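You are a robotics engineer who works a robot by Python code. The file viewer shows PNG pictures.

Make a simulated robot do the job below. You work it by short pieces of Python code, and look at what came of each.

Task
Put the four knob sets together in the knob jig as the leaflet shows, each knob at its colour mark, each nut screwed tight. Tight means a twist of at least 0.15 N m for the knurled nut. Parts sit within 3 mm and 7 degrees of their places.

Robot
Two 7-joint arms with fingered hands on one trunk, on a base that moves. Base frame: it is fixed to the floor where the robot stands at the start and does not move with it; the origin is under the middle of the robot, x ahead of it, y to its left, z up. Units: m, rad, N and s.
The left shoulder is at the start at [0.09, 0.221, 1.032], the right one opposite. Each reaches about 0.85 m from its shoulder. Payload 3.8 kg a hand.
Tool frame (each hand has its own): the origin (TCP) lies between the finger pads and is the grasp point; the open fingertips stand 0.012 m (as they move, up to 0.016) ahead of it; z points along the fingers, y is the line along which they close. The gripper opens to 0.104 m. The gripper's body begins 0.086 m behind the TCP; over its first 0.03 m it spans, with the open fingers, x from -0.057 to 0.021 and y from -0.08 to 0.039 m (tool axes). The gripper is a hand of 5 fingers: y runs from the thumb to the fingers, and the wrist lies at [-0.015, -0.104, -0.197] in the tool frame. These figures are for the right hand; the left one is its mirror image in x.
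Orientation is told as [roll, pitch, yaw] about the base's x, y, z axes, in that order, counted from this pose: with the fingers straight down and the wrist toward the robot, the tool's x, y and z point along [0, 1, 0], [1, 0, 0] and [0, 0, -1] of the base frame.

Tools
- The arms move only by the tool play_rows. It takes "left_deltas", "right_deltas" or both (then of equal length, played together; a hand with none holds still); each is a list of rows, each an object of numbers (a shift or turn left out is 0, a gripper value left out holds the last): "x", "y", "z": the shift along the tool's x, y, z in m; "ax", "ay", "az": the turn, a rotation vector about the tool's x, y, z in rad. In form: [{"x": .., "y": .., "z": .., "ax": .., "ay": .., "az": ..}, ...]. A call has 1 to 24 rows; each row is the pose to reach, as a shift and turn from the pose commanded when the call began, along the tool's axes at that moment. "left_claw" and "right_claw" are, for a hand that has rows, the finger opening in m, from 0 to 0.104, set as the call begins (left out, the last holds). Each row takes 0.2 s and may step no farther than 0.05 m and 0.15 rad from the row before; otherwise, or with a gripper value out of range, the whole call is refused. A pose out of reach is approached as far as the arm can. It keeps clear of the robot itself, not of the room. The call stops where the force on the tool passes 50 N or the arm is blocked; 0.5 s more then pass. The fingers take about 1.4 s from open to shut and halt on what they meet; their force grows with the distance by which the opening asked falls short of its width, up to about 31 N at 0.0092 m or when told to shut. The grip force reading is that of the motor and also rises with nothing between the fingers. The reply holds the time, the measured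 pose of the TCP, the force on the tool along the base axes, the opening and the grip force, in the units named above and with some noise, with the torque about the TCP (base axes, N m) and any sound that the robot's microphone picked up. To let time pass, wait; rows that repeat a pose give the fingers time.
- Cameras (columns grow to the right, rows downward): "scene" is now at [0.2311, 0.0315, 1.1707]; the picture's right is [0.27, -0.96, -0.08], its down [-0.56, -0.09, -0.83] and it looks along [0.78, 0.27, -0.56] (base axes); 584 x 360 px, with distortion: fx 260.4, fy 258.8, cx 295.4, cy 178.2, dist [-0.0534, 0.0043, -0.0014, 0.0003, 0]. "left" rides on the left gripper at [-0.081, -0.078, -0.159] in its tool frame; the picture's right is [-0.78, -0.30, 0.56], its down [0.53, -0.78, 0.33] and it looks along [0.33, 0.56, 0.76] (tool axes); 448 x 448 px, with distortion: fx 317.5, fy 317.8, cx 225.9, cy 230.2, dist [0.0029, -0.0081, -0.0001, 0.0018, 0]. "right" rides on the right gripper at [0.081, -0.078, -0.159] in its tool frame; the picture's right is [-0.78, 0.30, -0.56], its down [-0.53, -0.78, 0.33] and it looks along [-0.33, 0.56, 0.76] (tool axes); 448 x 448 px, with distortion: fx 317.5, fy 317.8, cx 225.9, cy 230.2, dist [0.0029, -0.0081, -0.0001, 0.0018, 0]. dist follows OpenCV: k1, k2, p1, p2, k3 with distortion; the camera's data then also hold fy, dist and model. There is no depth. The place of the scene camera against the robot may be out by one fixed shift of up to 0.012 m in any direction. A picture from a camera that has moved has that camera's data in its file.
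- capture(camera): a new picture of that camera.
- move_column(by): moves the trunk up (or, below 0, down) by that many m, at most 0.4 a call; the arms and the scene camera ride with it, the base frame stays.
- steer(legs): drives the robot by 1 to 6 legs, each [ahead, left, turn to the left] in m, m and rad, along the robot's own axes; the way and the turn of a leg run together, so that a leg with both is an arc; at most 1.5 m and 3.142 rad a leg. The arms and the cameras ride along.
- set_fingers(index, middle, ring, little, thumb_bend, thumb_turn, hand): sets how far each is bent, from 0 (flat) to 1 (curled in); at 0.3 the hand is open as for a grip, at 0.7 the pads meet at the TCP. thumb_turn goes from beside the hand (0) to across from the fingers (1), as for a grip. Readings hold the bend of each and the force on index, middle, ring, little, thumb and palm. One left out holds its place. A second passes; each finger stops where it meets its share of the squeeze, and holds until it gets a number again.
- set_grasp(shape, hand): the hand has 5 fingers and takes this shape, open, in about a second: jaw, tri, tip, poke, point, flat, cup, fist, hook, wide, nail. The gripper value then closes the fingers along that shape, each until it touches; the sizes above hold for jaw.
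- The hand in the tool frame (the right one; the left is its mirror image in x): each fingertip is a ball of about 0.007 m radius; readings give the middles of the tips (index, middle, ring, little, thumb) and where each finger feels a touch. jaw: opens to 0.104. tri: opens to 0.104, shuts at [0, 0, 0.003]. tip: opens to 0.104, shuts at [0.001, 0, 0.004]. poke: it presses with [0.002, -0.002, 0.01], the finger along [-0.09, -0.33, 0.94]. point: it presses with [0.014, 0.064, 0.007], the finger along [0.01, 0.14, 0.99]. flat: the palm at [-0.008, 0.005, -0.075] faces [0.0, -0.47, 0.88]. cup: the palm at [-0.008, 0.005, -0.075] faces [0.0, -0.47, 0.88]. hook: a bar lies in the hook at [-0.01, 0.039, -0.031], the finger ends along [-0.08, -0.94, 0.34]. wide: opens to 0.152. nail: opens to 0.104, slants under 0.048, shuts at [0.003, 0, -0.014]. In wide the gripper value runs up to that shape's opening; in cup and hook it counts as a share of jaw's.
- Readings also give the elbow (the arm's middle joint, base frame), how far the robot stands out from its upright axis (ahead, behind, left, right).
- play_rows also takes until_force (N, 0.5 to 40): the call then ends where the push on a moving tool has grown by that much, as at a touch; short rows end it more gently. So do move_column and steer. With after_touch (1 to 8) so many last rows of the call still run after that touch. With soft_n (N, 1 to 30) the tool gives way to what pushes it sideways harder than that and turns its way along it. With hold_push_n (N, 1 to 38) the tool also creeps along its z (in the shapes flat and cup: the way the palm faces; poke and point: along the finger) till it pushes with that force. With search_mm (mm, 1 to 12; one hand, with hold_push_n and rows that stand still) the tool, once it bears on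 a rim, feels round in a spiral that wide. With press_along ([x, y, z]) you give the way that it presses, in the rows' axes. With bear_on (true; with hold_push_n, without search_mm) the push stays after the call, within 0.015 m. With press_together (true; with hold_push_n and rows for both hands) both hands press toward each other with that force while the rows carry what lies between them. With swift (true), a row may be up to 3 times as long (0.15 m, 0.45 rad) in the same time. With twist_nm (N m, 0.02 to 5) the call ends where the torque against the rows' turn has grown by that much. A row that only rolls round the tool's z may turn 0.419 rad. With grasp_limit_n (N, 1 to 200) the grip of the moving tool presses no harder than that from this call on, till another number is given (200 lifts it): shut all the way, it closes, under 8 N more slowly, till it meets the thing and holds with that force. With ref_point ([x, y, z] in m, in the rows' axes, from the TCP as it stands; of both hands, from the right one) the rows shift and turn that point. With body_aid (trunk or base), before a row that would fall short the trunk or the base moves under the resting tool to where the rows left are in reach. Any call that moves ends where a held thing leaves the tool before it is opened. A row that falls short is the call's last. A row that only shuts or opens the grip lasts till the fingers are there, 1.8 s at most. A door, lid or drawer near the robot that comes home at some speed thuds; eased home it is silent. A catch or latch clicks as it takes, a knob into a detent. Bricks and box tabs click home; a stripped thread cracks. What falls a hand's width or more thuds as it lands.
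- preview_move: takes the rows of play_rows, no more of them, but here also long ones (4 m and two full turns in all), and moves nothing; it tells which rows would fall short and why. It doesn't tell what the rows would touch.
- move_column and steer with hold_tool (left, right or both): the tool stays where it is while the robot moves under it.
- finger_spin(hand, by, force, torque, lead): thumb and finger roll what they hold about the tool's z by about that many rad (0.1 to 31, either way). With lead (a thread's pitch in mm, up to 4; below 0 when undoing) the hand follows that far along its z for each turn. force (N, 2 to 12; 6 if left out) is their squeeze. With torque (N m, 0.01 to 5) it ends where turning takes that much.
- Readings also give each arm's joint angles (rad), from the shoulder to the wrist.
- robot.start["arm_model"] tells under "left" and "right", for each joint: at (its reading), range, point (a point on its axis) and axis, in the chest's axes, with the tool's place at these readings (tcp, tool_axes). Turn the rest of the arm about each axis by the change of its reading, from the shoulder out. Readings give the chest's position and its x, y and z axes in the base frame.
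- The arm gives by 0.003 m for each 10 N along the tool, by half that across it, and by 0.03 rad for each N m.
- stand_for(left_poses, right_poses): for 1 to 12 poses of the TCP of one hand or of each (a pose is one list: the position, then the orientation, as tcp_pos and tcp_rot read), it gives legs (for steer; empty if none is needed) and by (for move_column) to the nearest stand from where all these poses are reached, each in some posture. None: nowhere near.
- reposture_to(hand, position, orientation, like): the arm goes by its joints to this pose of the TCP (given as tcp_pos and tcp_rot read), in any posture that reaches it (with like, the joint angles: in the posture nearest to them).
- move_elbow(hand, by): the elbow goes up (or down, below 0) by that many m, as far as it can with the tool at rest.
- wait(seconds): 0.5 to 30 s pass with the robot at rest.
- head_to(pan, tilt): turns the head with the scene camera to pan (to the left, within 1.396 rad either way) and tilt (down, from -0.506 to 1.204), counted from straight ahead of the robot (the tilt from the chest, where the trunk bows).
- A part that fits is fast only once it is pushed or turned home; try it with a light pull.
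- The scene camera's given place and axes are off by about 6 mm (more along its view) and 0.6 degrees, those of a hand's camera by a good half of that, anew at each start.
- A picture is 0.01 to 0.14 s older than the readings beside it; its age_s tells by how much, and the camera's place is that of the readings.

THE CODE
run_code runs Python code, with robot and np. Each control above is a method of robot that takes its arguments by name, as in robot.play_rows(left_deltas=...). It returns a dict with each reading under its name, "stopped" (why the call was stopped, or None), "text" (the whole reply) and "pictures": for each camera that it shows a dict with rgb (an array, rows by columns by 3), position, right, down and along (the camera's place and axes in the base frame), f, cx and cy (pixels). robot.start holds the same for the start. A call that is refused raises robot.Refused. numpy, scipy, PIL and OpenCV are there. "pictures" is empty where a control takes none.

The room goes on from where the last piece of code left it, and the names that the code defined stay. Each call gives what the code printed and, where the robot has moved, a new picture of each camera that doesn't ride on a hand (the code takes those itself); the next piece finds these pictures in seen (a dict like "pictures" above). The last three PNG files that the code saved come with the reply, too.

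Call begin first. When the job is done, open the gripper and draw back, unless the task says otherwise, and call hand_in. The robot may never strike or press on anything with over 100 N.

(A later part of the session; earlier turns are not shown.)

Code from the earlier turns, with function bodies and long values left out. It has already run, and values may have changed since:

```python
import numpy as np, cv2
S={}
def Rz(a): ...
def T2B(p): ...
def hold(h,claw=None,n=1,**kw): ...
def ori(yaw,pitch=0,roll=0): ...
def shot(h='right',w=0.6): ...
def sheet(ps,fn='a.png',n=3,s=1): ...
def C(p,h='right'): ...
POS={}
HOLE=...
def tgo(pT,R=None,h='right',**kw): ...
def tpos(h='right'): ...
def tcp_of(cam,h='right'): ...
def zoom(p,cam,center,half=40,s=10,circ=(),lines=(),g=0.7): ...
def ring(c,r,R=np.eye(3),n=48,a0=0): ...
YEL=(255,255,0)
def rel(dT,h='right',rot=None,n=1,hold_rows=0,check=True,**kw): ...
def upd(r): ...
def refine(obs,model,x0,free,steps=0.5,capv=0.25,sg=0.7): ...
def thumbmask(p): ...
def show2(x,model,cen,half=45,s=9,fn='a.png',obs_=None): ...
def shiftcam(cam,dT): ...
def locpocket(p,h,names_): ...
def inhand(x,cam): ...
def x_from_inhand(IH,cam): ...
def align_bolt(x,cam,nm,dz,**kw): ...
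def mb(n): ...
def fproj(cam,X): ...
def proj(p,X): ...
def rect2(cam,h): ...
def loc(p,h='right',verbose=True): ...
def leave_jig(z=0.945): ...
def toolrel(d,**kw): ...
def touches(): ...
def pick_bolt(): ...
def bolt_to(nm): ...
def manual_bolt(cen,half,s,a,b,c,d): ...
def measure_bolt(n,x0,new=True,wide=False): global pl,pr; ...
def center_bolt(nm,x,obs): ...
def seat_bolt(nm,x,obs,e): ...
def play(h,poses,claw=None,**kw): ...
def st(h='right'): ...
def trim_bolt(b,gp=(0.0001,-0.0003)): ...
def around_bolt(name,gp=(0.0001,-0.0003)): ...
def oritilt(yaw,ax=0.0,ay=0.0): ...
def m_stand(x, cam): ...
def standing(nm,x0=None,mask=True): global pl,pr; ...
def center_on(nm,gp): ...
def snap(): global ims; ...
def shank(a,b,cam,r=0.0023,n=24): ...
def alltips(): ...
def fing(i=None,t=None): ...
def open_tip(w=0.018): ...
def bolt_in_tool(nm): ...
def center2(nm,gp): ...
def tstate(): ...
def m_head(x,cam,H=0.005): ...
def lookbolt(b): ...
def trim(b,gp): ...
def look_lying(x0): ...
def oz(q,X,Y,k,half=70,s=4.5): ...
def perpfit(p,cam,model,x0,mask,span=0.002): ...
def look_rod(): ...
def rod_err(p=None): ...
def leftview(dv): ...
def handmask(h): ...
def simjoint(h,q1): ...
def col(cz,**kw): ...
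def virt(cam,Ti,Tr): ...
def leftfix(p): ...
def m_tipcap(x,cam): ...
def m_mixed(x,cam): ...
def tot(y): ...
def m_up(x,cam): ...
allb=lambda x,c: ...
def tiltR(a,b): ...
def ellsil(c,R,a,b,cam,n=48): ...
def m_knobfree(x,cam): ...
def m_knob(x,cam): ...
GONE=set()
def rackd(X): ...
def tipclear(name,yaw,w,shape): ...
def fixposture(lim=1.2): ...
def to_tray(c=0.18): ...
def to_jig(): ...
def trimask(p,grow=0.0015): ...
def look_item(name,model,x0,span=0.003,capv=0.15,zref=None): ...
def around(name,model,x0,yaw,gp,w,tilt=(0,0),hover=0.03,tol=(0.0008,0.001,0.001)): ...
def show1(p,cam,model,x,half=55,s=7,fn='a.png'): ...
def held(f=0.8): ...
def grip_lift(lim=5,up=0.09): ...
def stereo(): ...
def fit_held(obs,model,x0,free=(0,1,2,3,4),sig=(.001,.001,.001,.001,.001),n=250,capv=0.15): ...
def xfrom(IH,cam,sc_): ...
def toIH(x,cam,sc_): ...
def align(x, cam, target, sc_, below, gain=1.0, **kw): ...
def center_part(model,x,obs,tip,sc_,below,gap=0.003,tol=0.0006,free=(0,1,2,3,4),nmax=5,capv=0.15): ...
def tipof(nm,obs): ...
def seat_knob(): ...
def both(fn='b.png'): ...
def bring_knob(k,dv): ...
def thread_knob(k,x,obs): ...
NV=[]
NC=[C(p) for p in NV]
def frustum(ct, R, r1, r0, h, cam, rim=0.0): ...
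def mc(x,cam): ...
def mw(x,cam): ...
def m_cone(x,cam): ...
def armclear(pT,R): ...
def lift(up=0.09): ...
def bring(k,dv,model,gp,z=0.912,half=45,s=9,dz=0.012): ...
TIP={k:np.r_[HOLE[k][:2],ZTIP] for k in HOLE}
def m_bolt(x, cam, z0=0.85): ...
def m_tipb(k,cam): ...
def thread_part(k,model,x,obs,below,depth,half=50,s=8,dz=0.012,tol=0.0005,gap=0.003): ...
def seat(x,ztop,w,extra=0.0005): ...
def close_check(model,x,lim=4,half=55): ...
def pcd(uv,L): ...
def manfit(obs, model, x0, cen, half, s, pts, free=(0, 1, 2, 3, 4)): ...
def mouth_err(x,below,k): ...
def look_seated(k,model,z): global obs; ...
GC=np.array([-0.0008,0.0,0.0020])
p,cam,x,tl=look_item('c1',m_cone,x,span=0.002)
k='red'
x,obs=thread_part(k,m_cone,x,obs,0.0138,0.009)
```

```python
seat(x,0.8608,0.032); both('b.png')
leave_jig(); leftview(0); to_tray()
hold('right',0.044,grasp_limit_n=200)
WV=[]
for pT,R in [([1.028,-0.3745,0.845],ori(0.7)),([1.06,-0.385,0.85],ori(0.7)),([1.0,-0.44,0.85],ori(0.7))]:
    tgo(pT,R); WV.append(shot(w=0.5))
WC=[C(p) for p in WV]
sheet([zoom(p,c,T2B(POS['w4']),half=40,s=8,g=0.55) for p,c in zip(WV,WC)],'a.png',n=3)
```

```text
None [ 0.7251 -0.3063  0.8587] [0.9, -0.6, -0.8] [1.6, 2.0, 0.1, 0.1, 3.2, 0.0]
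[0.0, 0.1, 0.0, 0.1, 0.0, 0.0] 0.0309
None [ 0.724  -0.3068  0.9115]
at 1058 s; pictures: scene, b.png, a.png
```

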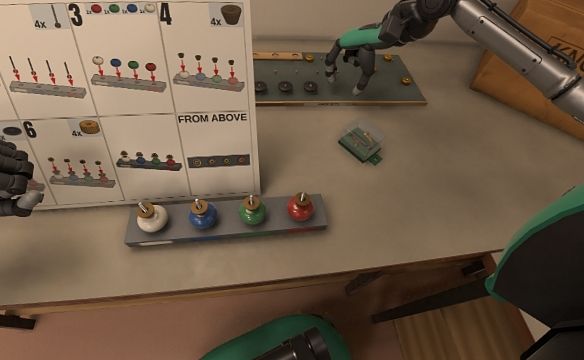

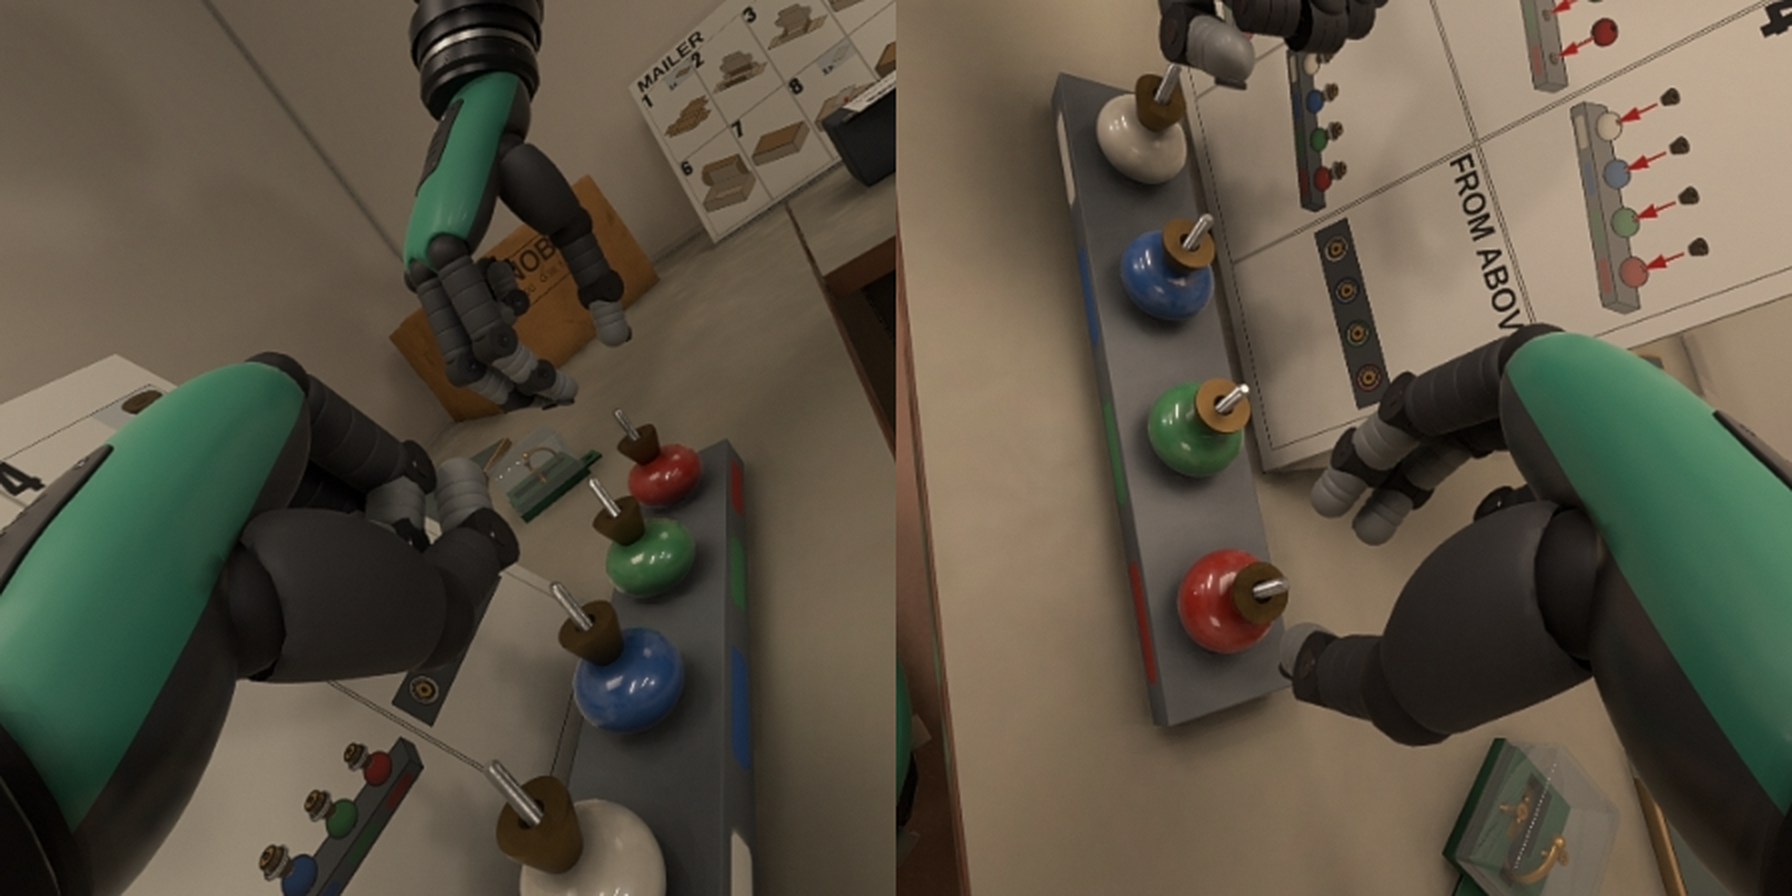

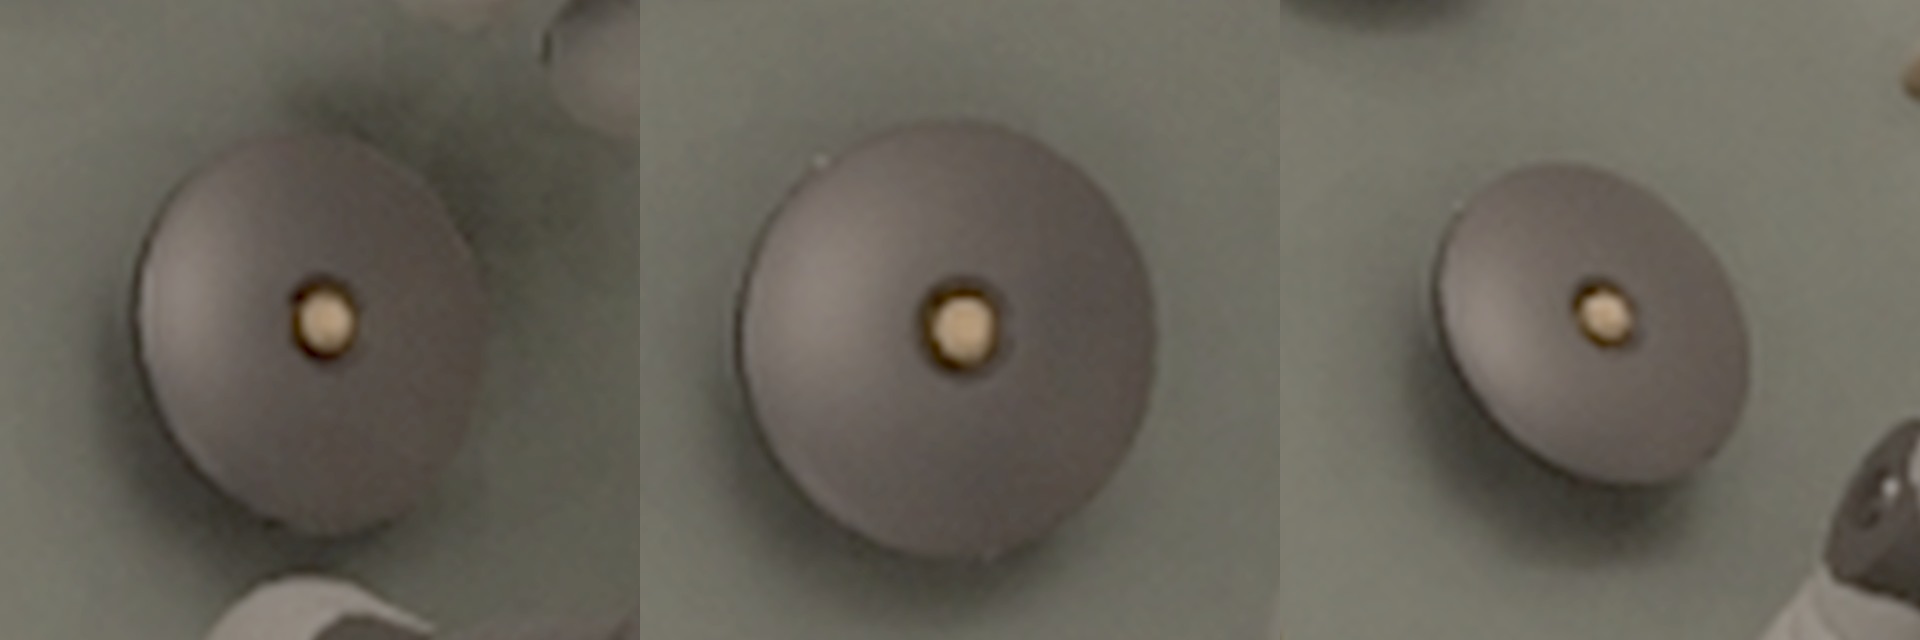

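```python
def mw2(x,cam):
    c=T2B(x[:3]); return frustum(c,np.eye(3),x[3],x[3],x[6],cam)+[ring(c+[0,0,x[4]],x[5],n=20)]*2
allv=list(zip(NV,NC))+list(zip(WV,WC))
for nm in ['w2','w3','w4']:
    o=[(p,c,None) for p,c in allv if 30<proj(c,T2B(POS[nm]))[0].min()]
    x=np.r_[POS[nm][:2]+[0,-0.0005],0.8235,0.016,0.002,0.0033,0.0015]
    for it in range(3): x,sc=refine(o,mw2,x,[0,1,2,3,4,5,6],capv=0.15)
    print(nm,len(o),np.round(x*1000,1),sc)
sheet([zoom(p,c,T2B(x[:3]),half=40,s=8,g=0.55,lines=[(L,YEL) for L in mw2(x,c)]) for p,c,m in o],'a.png',n=3)
# peg top by triangulation
def mp(x,cam): return [ring(T2B(x[:3]),0.002,n=16)]
for nm in ['w2','w3','w4']:
    o=[(p,c,None) for p,c in allv if 30<proj(c,T2B(POS[nm]))[0].min()]
    print(nm,refine(o,mp,POS[nm],[0,1,2],capv=0.5))
```

```text
w2 5 [1030.6 -262.1  823.8   15.9    2.4    3.1    0. ] 0.12159208153213016
w3 6 [1029.2 -318.6  824.5   15.9    0.8    3.9    0. ] 0.11824406788541204
w4 6 [1027.9 -374.7  825.    15.7    0.6    2.3    0.1] 0.10853172550050838
w2 (array([ 1.0302, -0.2624,  0.8254]), np.float64(0.345266056081981))
w3 (array([ 1.029 , -0.3186,  0.8258]), np.float64(0.3360101126919597))
w4 (array([ 1.028 , -0.3744,  0.8257]), np.float64(0.34742530120791537))
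at 1058 s; pictures: a.png
```

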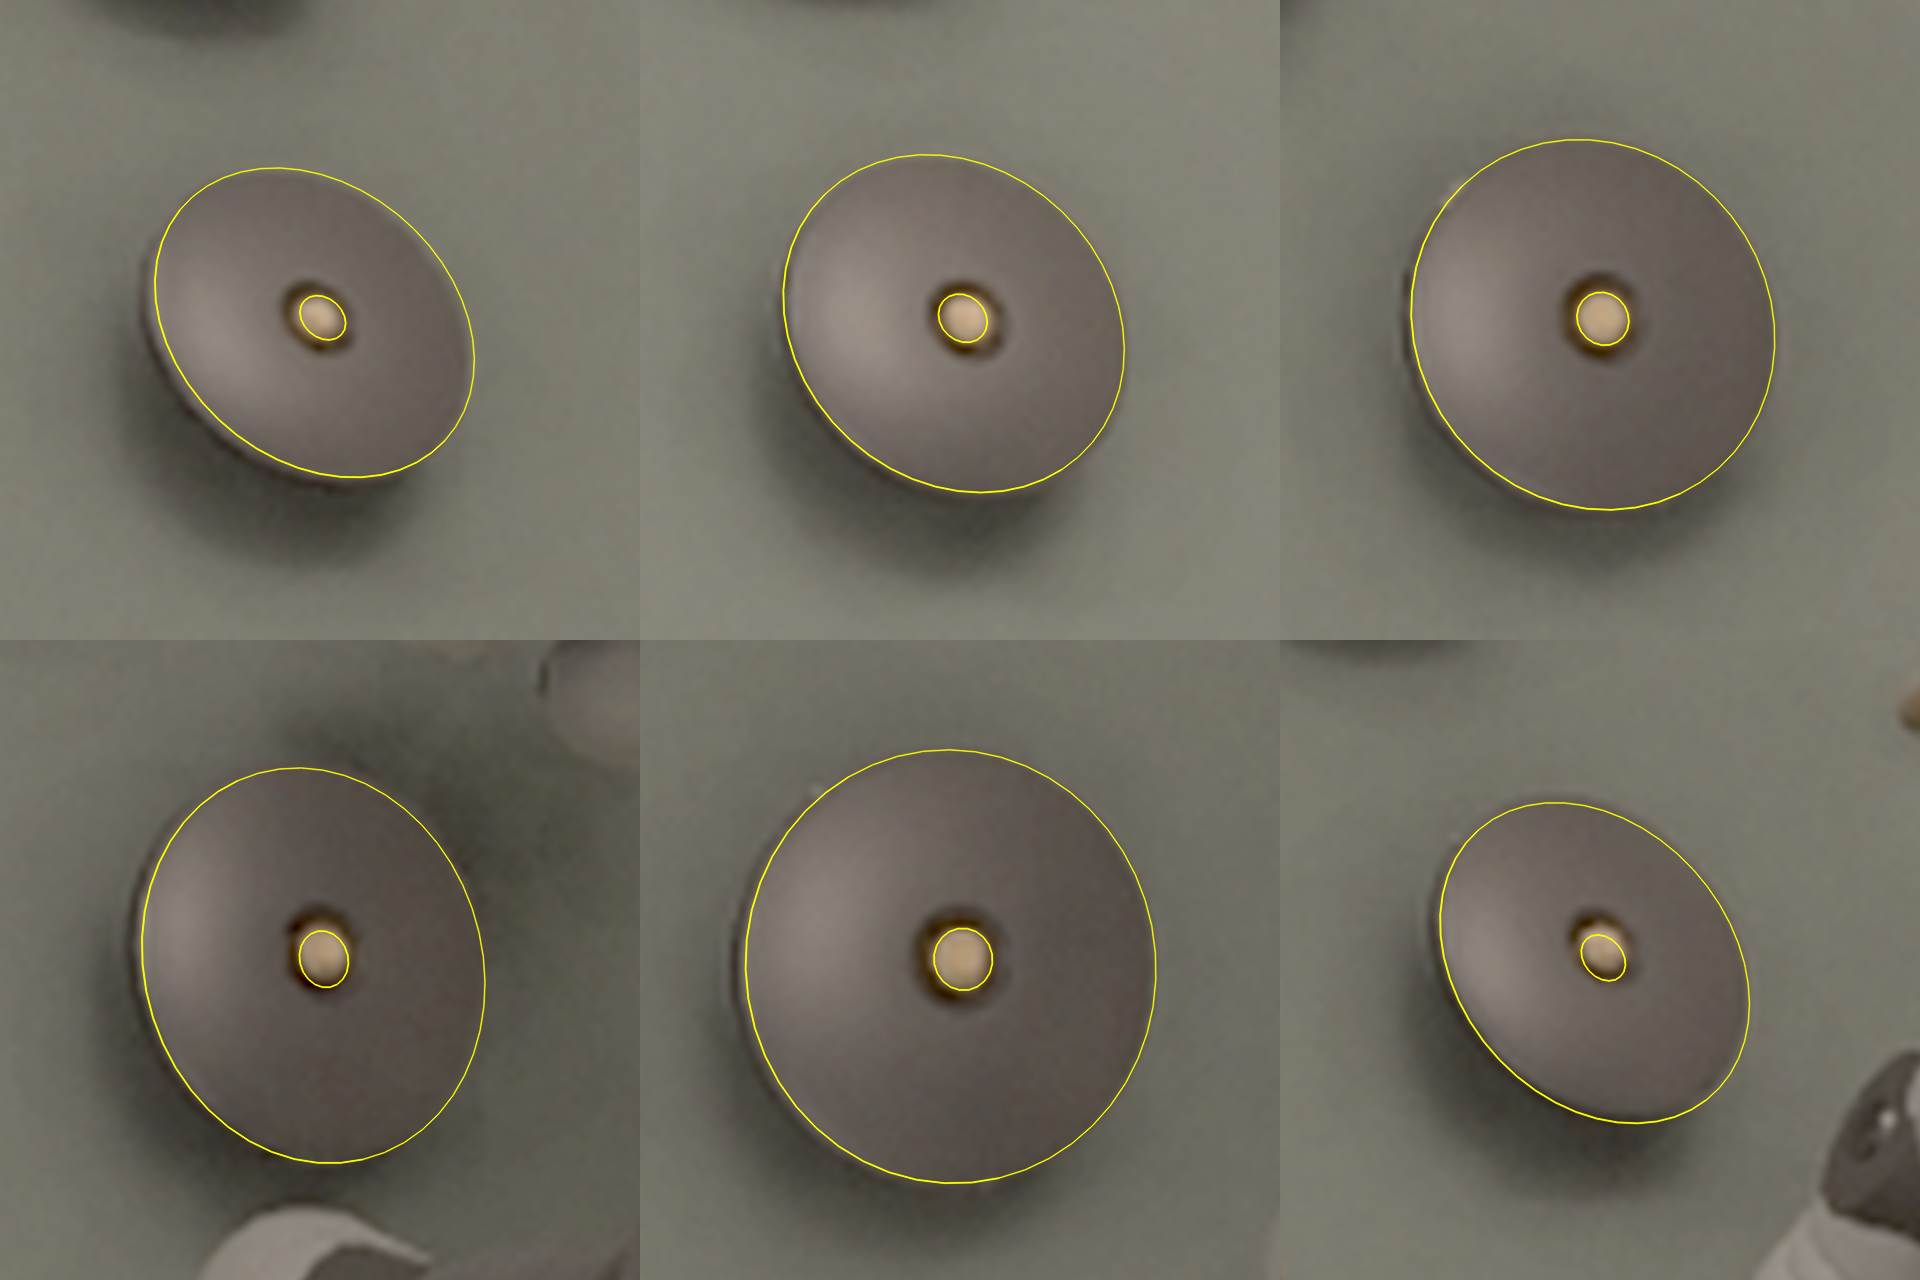

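```python
def m_wash(x,cam):
    c=T2B(x[:3]); R=tiltR(x[3]*12,x[4]*12); return frustum(c,R,0.016,0.016,0.001,cam)+[ring(c+R[:,2]*0.001,0.0034,R,n=20)]*2
for nm,uv in dict(w1=(1.0313,-0.2063),w2=(1.0304,-0.2622),w3=(1.0291,-0.3186),w4=(1.028,-0.3746)).items(): POS[nm]=np.r_[uv,0.8242]
GW=np.array([-0.0005,0.0,0.0022])
rel([0,0,0.06],n=3)
p,cam,x,tl=around('w4',m_wash,np.r_[POS['w4'],0,0],0.7,GW,0.042,hover=0.022,tol=(0.0007,0.001,0.0006))
show1(p,cam,m_wash,x,half=55,s=8)
x1=close_check(m_wash,x,lim=4)
```

```text
clear (0.083, np.float64(0.168), np.float64(0.034)) [0.77, 0.995, -0.435, 1.716, 1.136, -1.183, -0.037]
w4 [ 1.0282 -0.3752  0.8242] sc 0.089 in tool [-1.4  1.9 23.3]
w4 [ 1.0284 -0.3746  0.8242] sc 0.088 in tool [ 0.  -1.6  0.7]
w4 [ 1.0287 -0.3743  0.8242] sc 0.092 in tool [-0.2 -0.2  2.7]
F 0.0,0.0 - tips [0.0095, 0.028, 0.0044] [0.0001, -0.0292, 0.0036] [0.21, -0.19, -0.09]
[2.5, 2.6, 0.0, 0.0, 4.5, 0.0] 0.0226 [-0.3, 0.0, 0.1]
   right_touch: [[0.0058, 0.0147, 0.0039], [-0.0063, 0.0149, 0.0035], -, -, [-0.0006, -0.0147, 0.0039]] tips [0.0082, 0.0208, 0.0043] [-0.009, 0.0192, 0.0031] [0.0003, -0.0211, 0.0024]
[ 1.0286 -0.374   0.8242  0.0073  0.0025] [0.0878 0.0304] 0.07957483673356631
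at 1067 s; pictures: scene, a.png, c.png
```

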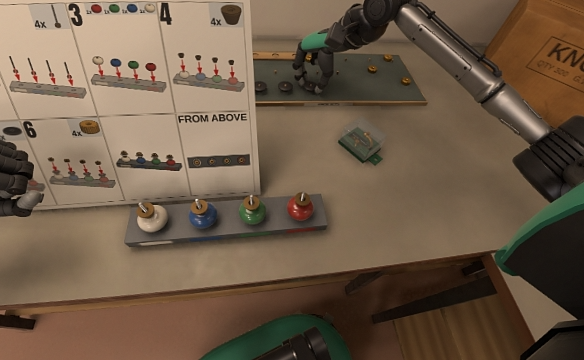

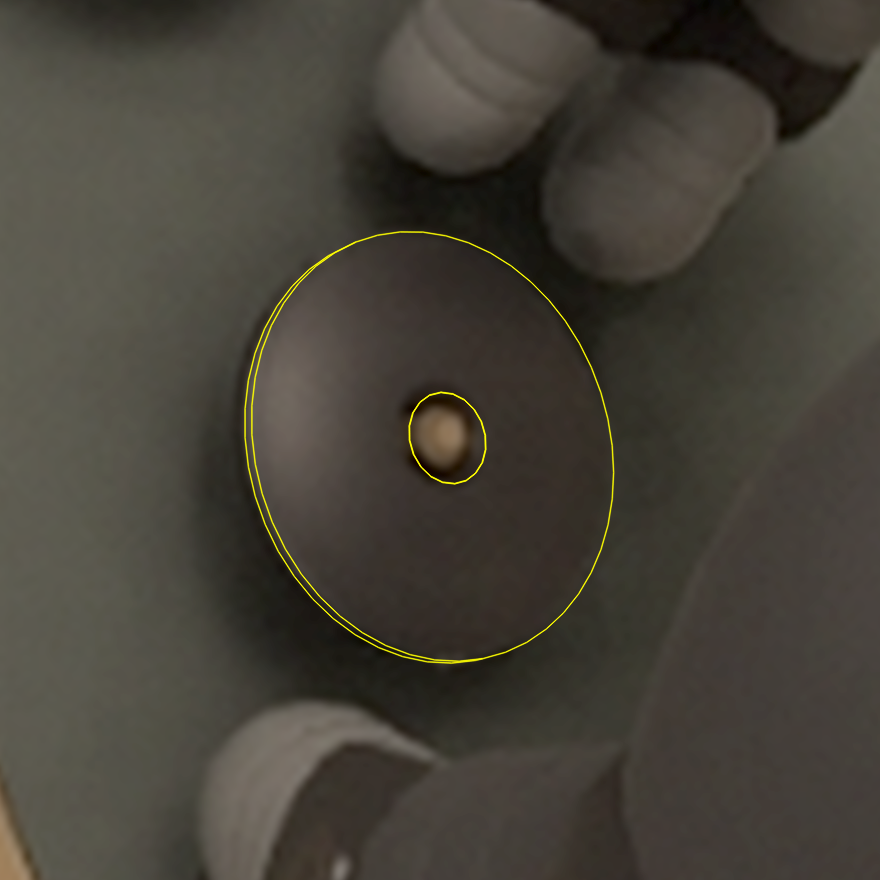

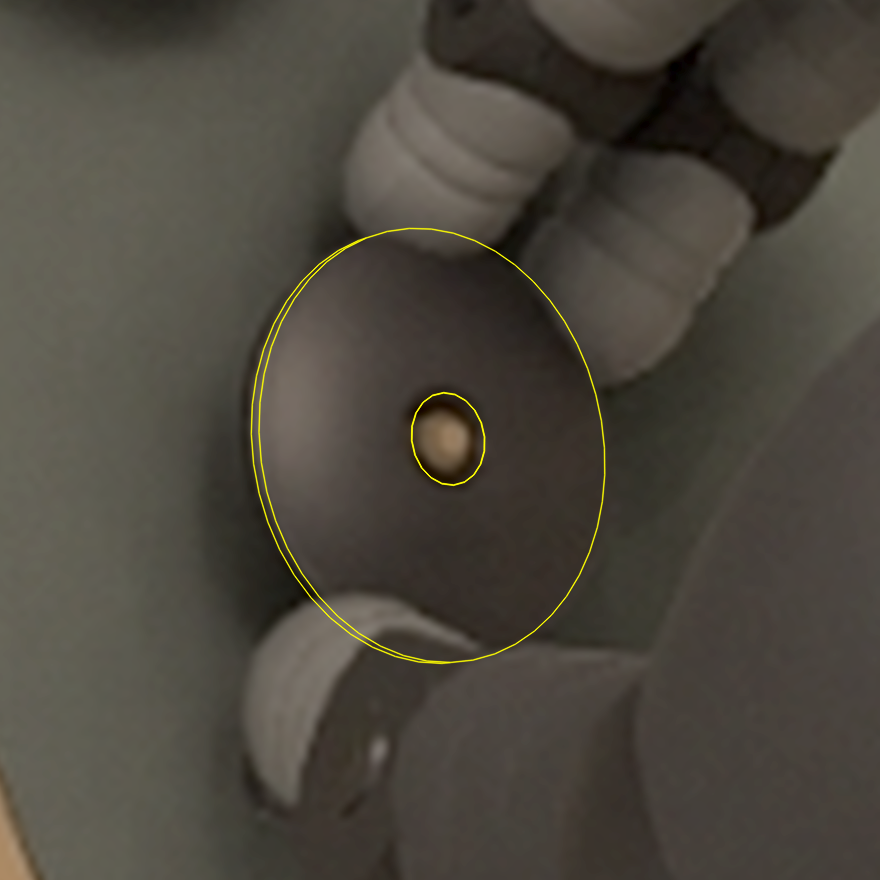

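```python
hold('right',0.040,n=2,grasp_limit_n=200)
p,cam,x,tl=look_item('w4',m_wash,x,span=0.002)
toolrel(np.array([tl[0]-GW[0],tl[1]-GW[1],0.0014]))
p,cam,x,tl=look_item('w4',m_wash,x,span=0.002)
x1=close_check(m_wash,x,lim=4)
for i in range(3): upd(robot.wait(seconds=0.5)); alltips()
```

```text
w4 [ 1.0288 -0.3744  0.8242] sc 0.097 in tool [-0.3 -0.2  2.8]
w4 [ 1.0288 -0.3746  0.8242] sc 0.098 in tool [-1.2  0.5  1.8]
[1.6, 1.8, 0.0, 0.0, 2.5, 0.0] 0.0275 [0.9, -0.2, -0.7]
   right_touch: [[0.005, 0.0139, 0.0045], [-0.0058, 0.0141, 0.0041], -, -, [-0.0006, -0.0156, 0.0027]] tips [0.0082, 0.0186, 0.0036] [-0.0095, 0.0203, 0.0031] [-0.0004, -0.0217, 0.0029]
[ 1.0279 -0.3753  0.8242 -0.0008  0.0011] [-0.0099  0.0132] 0.07386459441955302
   right_touch: [[0.0062, 0.0142, 0.0035], [-0.0058, 0.0149, 0.0037], -, -, [-0.001, -0.0162, 0.003]] tips [0.0085, 0.0176, 0.004] [-0.0095, 0.0203, 0.0031] [-0.0004, -0.0217, 0.0029]
   right_touch: [[0.0054, 0.0142, 0.0045], [-0.0059, 0.0145, 0.0039], -, -, [-0.0017, -0.0161, 0.0034]] tips [0.0085, 0.0176, 0.004] [-0.0095, 0.0203, 0.0031] [-0.0004, -0.0217, 0.0029]
   right_touch: [[0.0055, 0.0134, 0.0036], [-0.0056, 0.0152, 0.0038], -, -, [-0.0009, -0.0159, 0.0027]] tips [0.0085, 0.0176, 0.004] [-0.0095, 0.0203, 0.0031] [-0.0004, -0.0217, 0.0029]
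at 1075 s; pictures: scene, c.png
```

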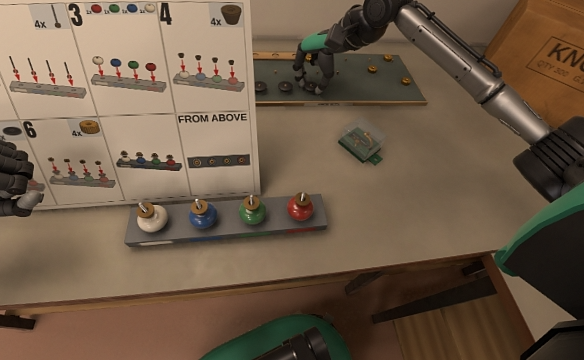

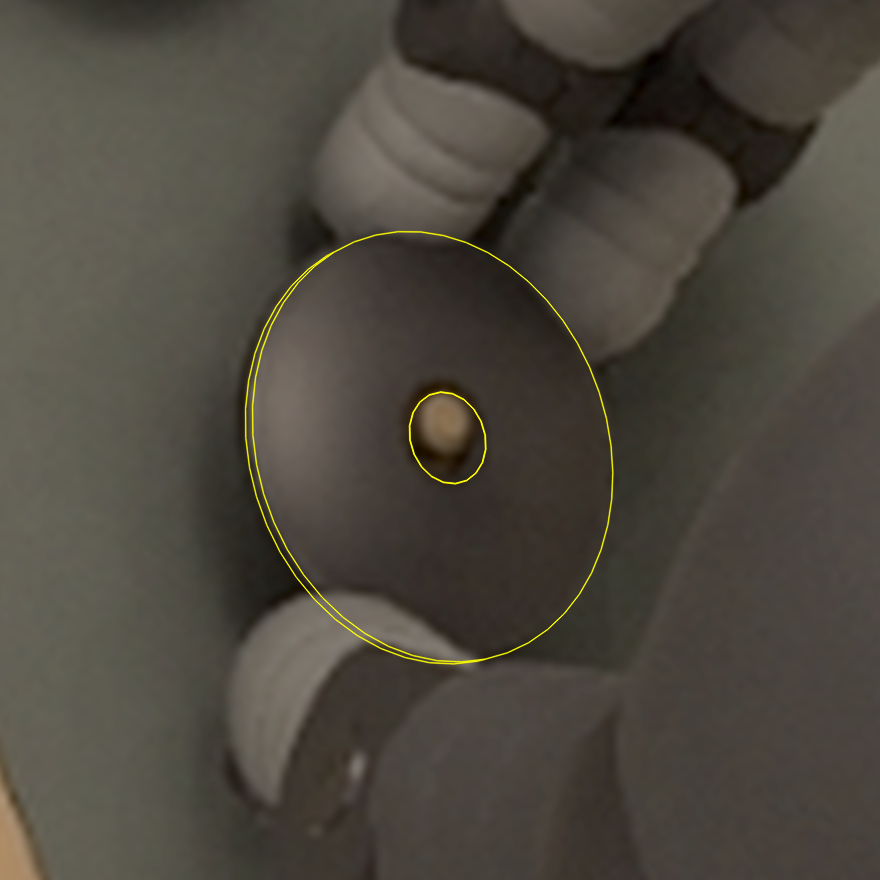

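```python
rel([0,0,0.006],n=4); hold('right',n=5); held(); alltips(); print(S['right_finger forces'])
rel([0,0,0.09],n=8); held(); alltips(); GONE.add('w4')
k='white'; x,obs=bring(k,0,m_wash,GW+[0,-0.001,0],z=0.90,half=48,s=9,dz=0.008)
```

```text
right_touch: [[0.0062, 0.0139, 0.0043], [-0.0056, 0.0139, 0.0046], -, -, [-0.0002, -0.0154, 0.0031]] tips [0.0085, 0.0176, 0.004] [-0.0088, 0.0191, 0.004] [-0.0004, -0.0217, 0.0029]
[1.7, 1.8, 0.1, 0.0, 3.2, 0.1]
   right_touch: [[0.0057, 0.0137, 0.0045], [-0.0059, 0.0141, 0.0035], -, -, [0.0, -0.0162, 0.0029]] tips [0.0085, 0.0176, 0.004] [-0.0088, 0.0191, 0.004] [-0.0004, -0.0217, 0.0029]
   right_touch: [[0.0061, 0.0135, 0.0039], [-0.0055, 0.014, 0.0034], -, -, [0.0005, -0.016, 0.0031]] tips [0.0085, 0.0176, 0.004] [-0.0088, 0.0191, 0.004] [0.0, -0.0221, 0.003]
[ 0.7268 -0.097   0.8961 -0.0029 -0.0051] [-0.0352 -0.0607] 0.09210961531846037 (array([-0.0009, -0.0014,  0.0026]), array([ 0.0693, -0.0087, -0.9976]))
at 1090 s; pictures: scene, a.png
```

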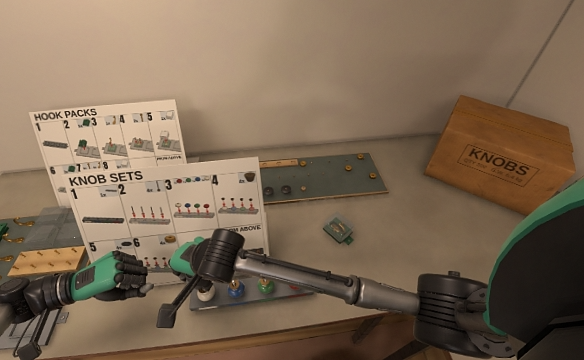

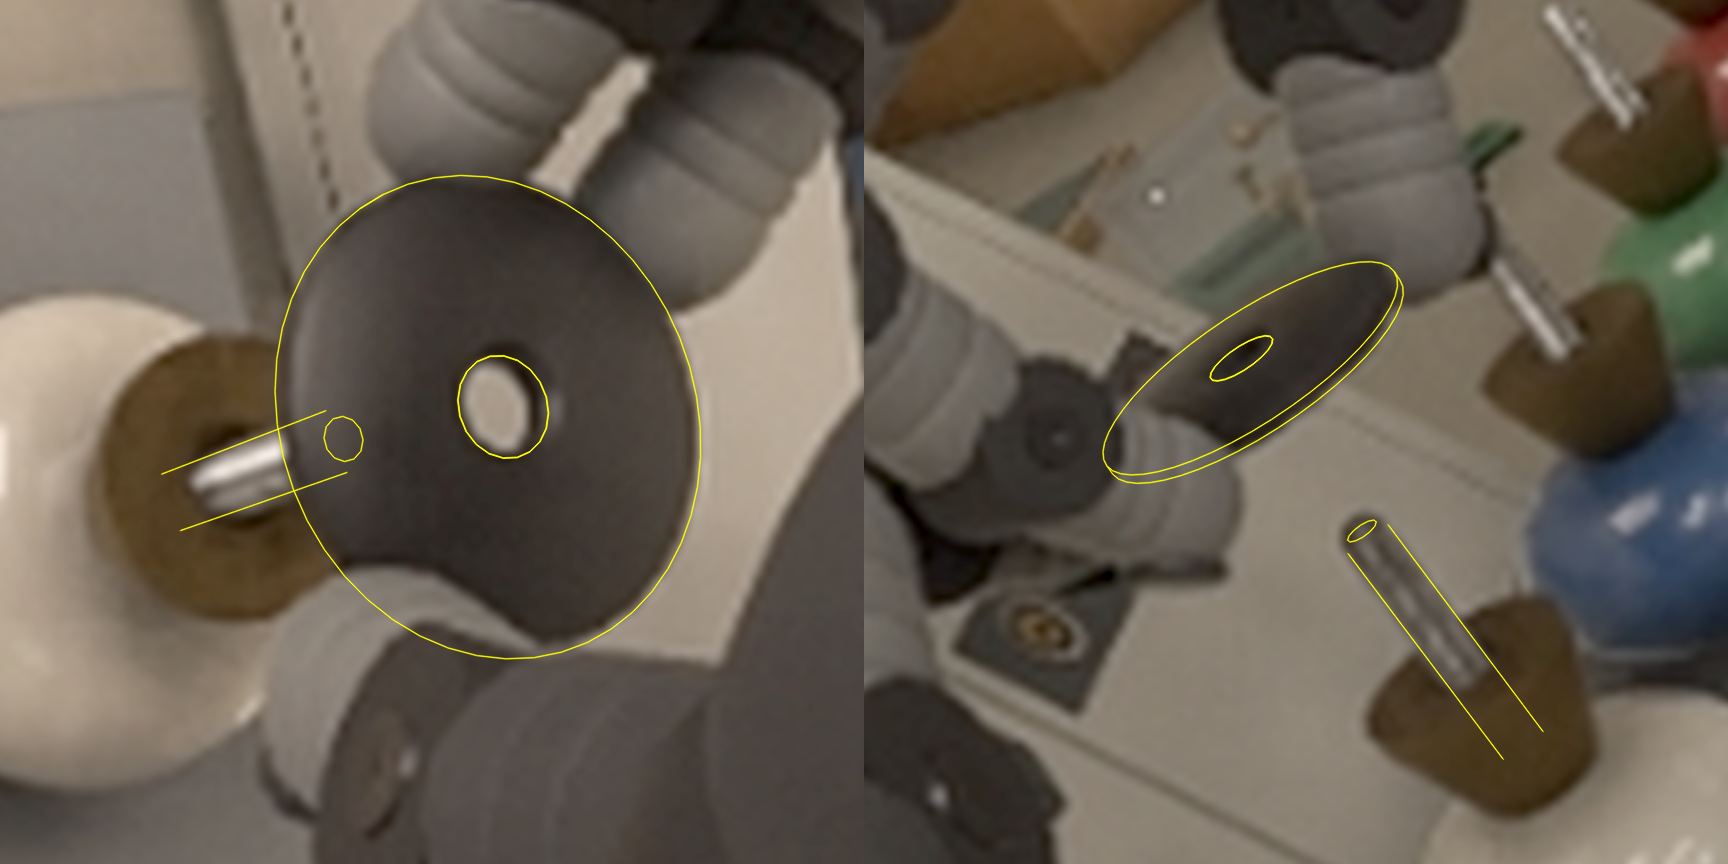

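```python
def halfring(c,r,R,cam,far,n=12,span=1.35):
    d=R.T@(c-cam['position']); a0=np.arctan2(d[1],d[0])+(0 if far else np.pi); a=a0+np.linspace(-span,span,n)
    return c+np.c_[r*np.cos(a),r*np.sin(a),0*a]@R.T
def mw3(x,cam):
    c=T2B(x[:3]); R=tiltR(x[3]*12,x[4]*12); z=R[:,2]
    out=[halfring(c,x[5],R,cam,True,n=30,span=1.57),halfring(c-z*x[6],x[5],R,cam,False,n=30,span=1.57)]
    dv=c-cam['position']; 
    if abs(dv@z)/np.linalg.norm(dv)>0.6: out+=[halfring(c+z*x[7],x[8],R,cam,False),halfring(c-z*x[9],x[8],R,cam,True)]*2
    return out
t,R=tcp_of(obs[0][1]); x0=xfrom((np.array([-0.0009,-0.0014,0.0026]),np.array([0,0,-1.0])),obs[0][1],12)
y=np.r_[x0,0.016,0.001,0.001,0.003,0.001]
for it in range(3): y,sc=refine(obs,mw3,y,[0,1,2,5,6,7,8,9],capv=0.2); print(np.round(y*1000,2),sc)
for it in range(3): y2,sc=refine(obs,mw3,y if it==0 else y2,[0,1,2,3,4,5,6,7,8,9],capv=0.2); print(np.round(y2*1000,2),y2[3:5]*12,sc)
show2(y2,mw3,T2B(y[:3]),half=36,s=12)
```

```text
[727.17 -96.86 895.63   0.07  -0.07  15.85   1.06   1.39   3.67   1.2 ] 0.11930027694006379
[727.17 -96.86 895.62   0.07  -0.07  15.85   1.09   1.83   3.69   1.64] 0.11947460384262165
[727.17 -96.86 895.62   0.07  -0.07  15.85   1.08   1.84   3.7    1.65] 0.11948339691753175
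[727.87 -96.87 895.68  -1.41   4.88  15.98   1.97   0.46   3.73   2.41] [-0.0169  0.0585] 0.12296941402192144
[727.9  -96.92 895.58  -1.41   5.37  16.16   1.82   0.77   3.7    2.23] [-0.0169  0.0644] 0.12327636895642524
[727.94 -96.94 895.52  -1.42   5.54  16.19   1.79   0.7    3.66   2.3 ] [-0.017   0.0664] 0.1233449459462824
at 1090 s; pictures: a.png
```

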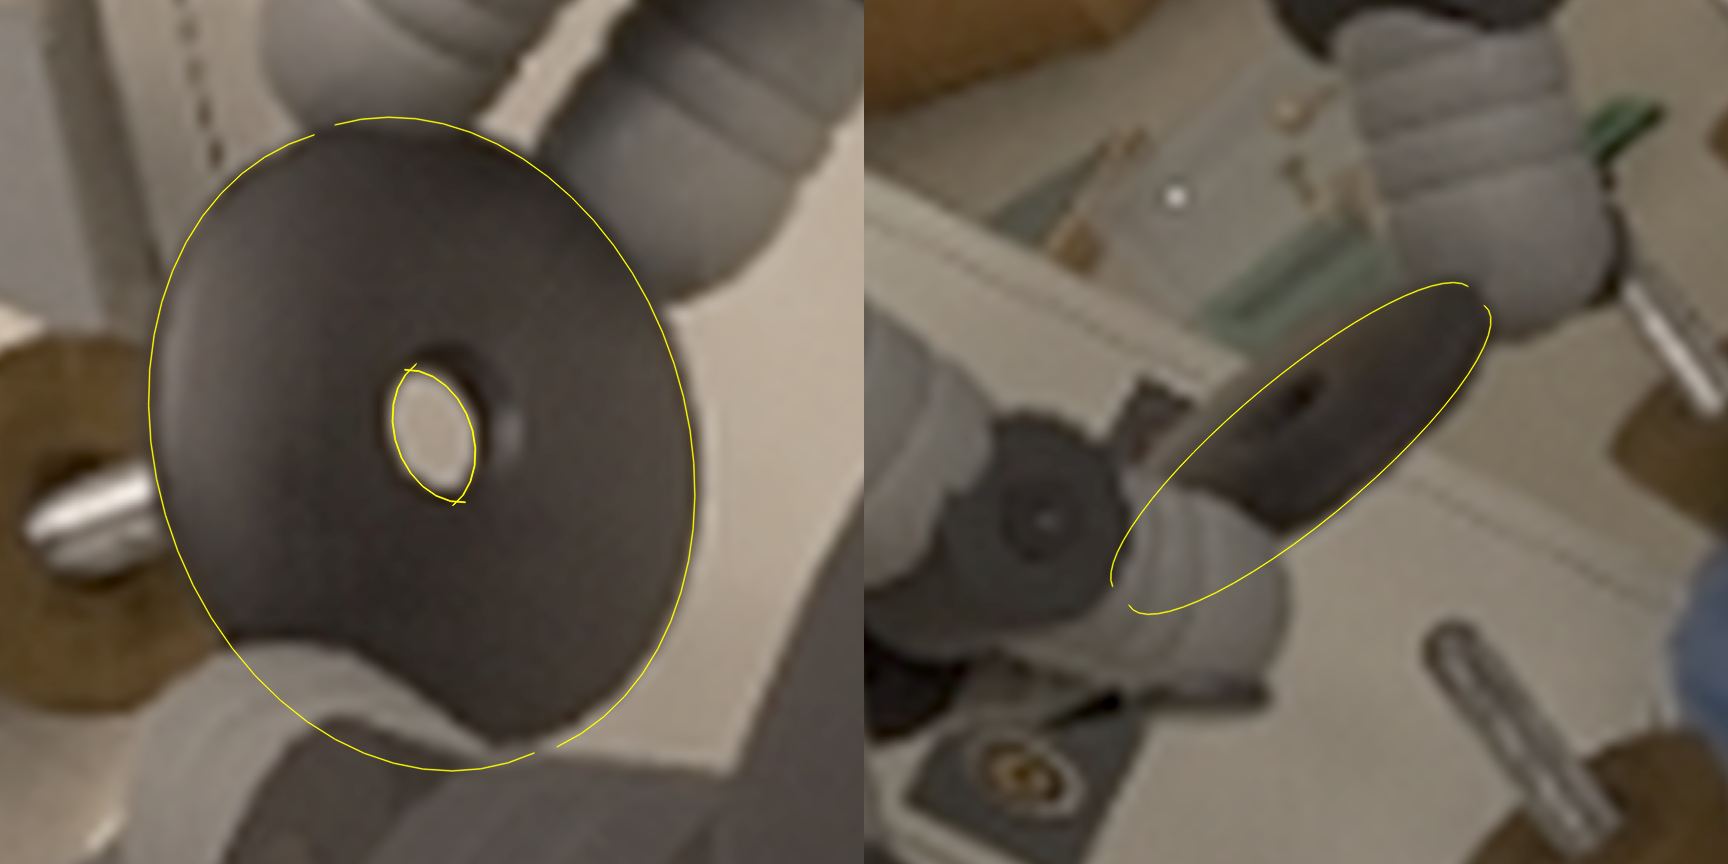

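```python
WPAR=y[5:].copy()
def m_washh(x,cam): return mw3(np.r_[x[:5],WPAR],cam)
def level_x(cam,gp): return xfrom((np.array(gp),np.array([0,0,-1.0])),cam,12)
def thread_wash(k,obs,gp,depth=0.006):
    x,sc=fit_held(obs,m_washh,level_x(obs[0][1],gp),free=(0,1,2),sig=(.001,.001,.001),n=120,capv=0.2); print(x,sc,toIH(x,obs[0][1],12)[0])
    x,obs,e=center_part(m_washh,x,obs,TIP[k],12,0.0014,tol=0.0005,gap=0.003,free=(0,1,2),capv=0.2)
    d=np.array([-e[0],-e[1],-e[2]-depth])
    r=rel(d,n=9,until_force=2.5); print(r['stopped'],tpos(),S['right_force'],S['right_finger forces'])
    obs=stereo(); x2,sc=fit_held(obs,m_washh,x+np.r_[d,0,0],free=(0,1,2),sig=(.0005,.0005,.0005),n=60,capv=0.2); print(x2,toIH(x2,obs[0][1],12)[0])
    show2(x2,lambda x,c:m_washh(x,c)+m_tipb(k,c),T2B(x2[:3]-[0,0,0.005]),half=48,s=9,obs_=obs)
    return x2,obs
x,obs=thread_wash(k,obs,[-0.001,-0.001,0.003])
```

```text
[ 0.7272 -0.0969  0.8956  0.0001 -0.0001] 0.1194882654757574 [-0.0011 -0.0011  0.0031]
mouth - tip mm [-0.4 -0.1  3.6] tilt [ 0.001 -0.001] sc 0.116 in tool [-0.8 -1.4  2.6]
mouth - tip mm [-0.4  0.1  3.3] tilt [0.002 0.008] sc 0.116 in tool [-0.9 -1.3  2.7]
None [ 0.7282 -0.094   0.8747] [-1.5, 0.0, -1.1] [1.5, 2.0, 0.1, 0.0, 3.3, 0.0]
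[ 0.7274 -0.0944  0.8728  0.0002  0.0007] [-0.0009 -0.0009  0.0025]
at 1095 s; pictures: scene, a.png
```

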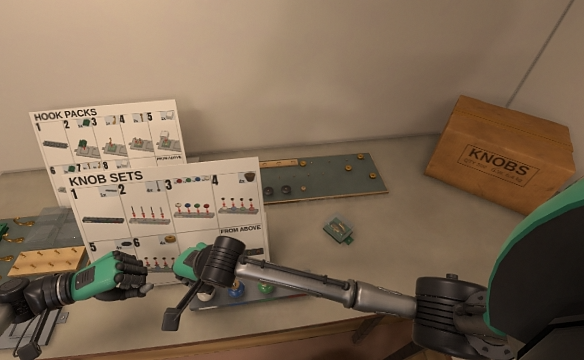

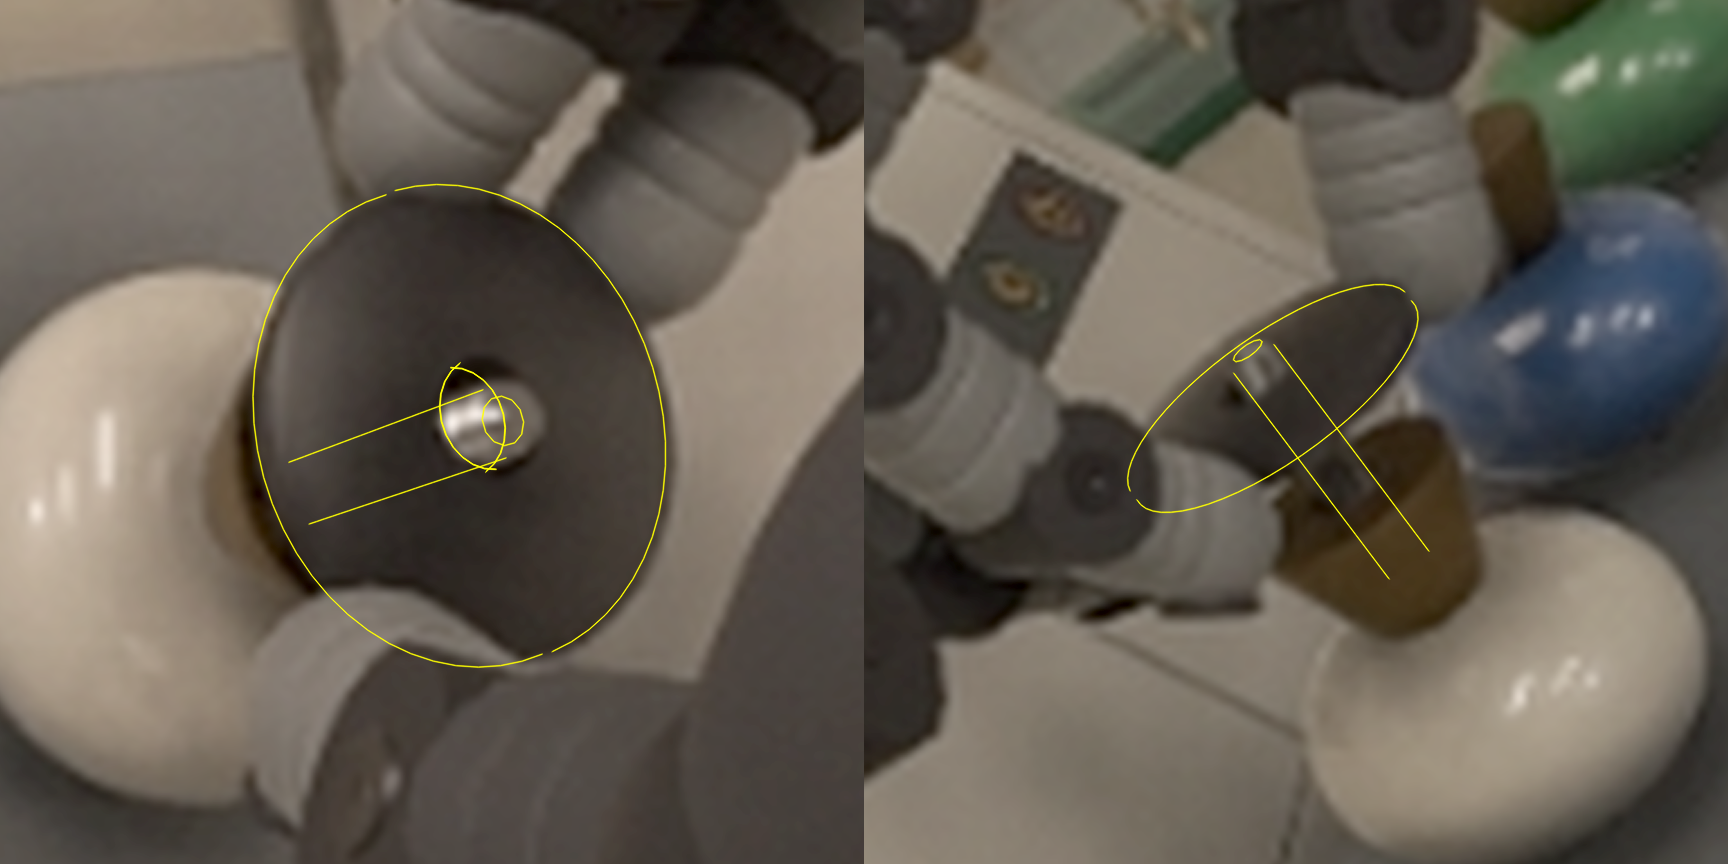

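```python
seat(x,0.8622,0.042,extra=0)
def look_wash(k):
    global obs
    obs=stereo(); xs,sc=fit_held(obs,m_washh,np.r_[HOLE[k][:2],0.8615,0,0],free=(0,1,2),sig=(.001,.001,.001),n=100,capv=0.2); print('seated',xs,sc)
    show2(xs,m_washh,T2B(xs[:3]-[0,0,0.008]),half=55,s=8,fn='b.png'); return xs
look_wash(k)
```

```text
None [ 0.7264 -0.0941  0.8657] [0.1, 0.4, -0.6] [1.5, 2.0, 0.0, 0.1, 3.2, 0.0]
[0.0, 0.0, 0.0, 0.1, 0.0, 0.0] 0.042
None [ 0.7274 -0.0932  0.91  ]
seated [ 0.7269 -0.0948  0.8628  0.      0.    ] 0.14700473728035496
at 1103 s; pictures: scene, b.png
```

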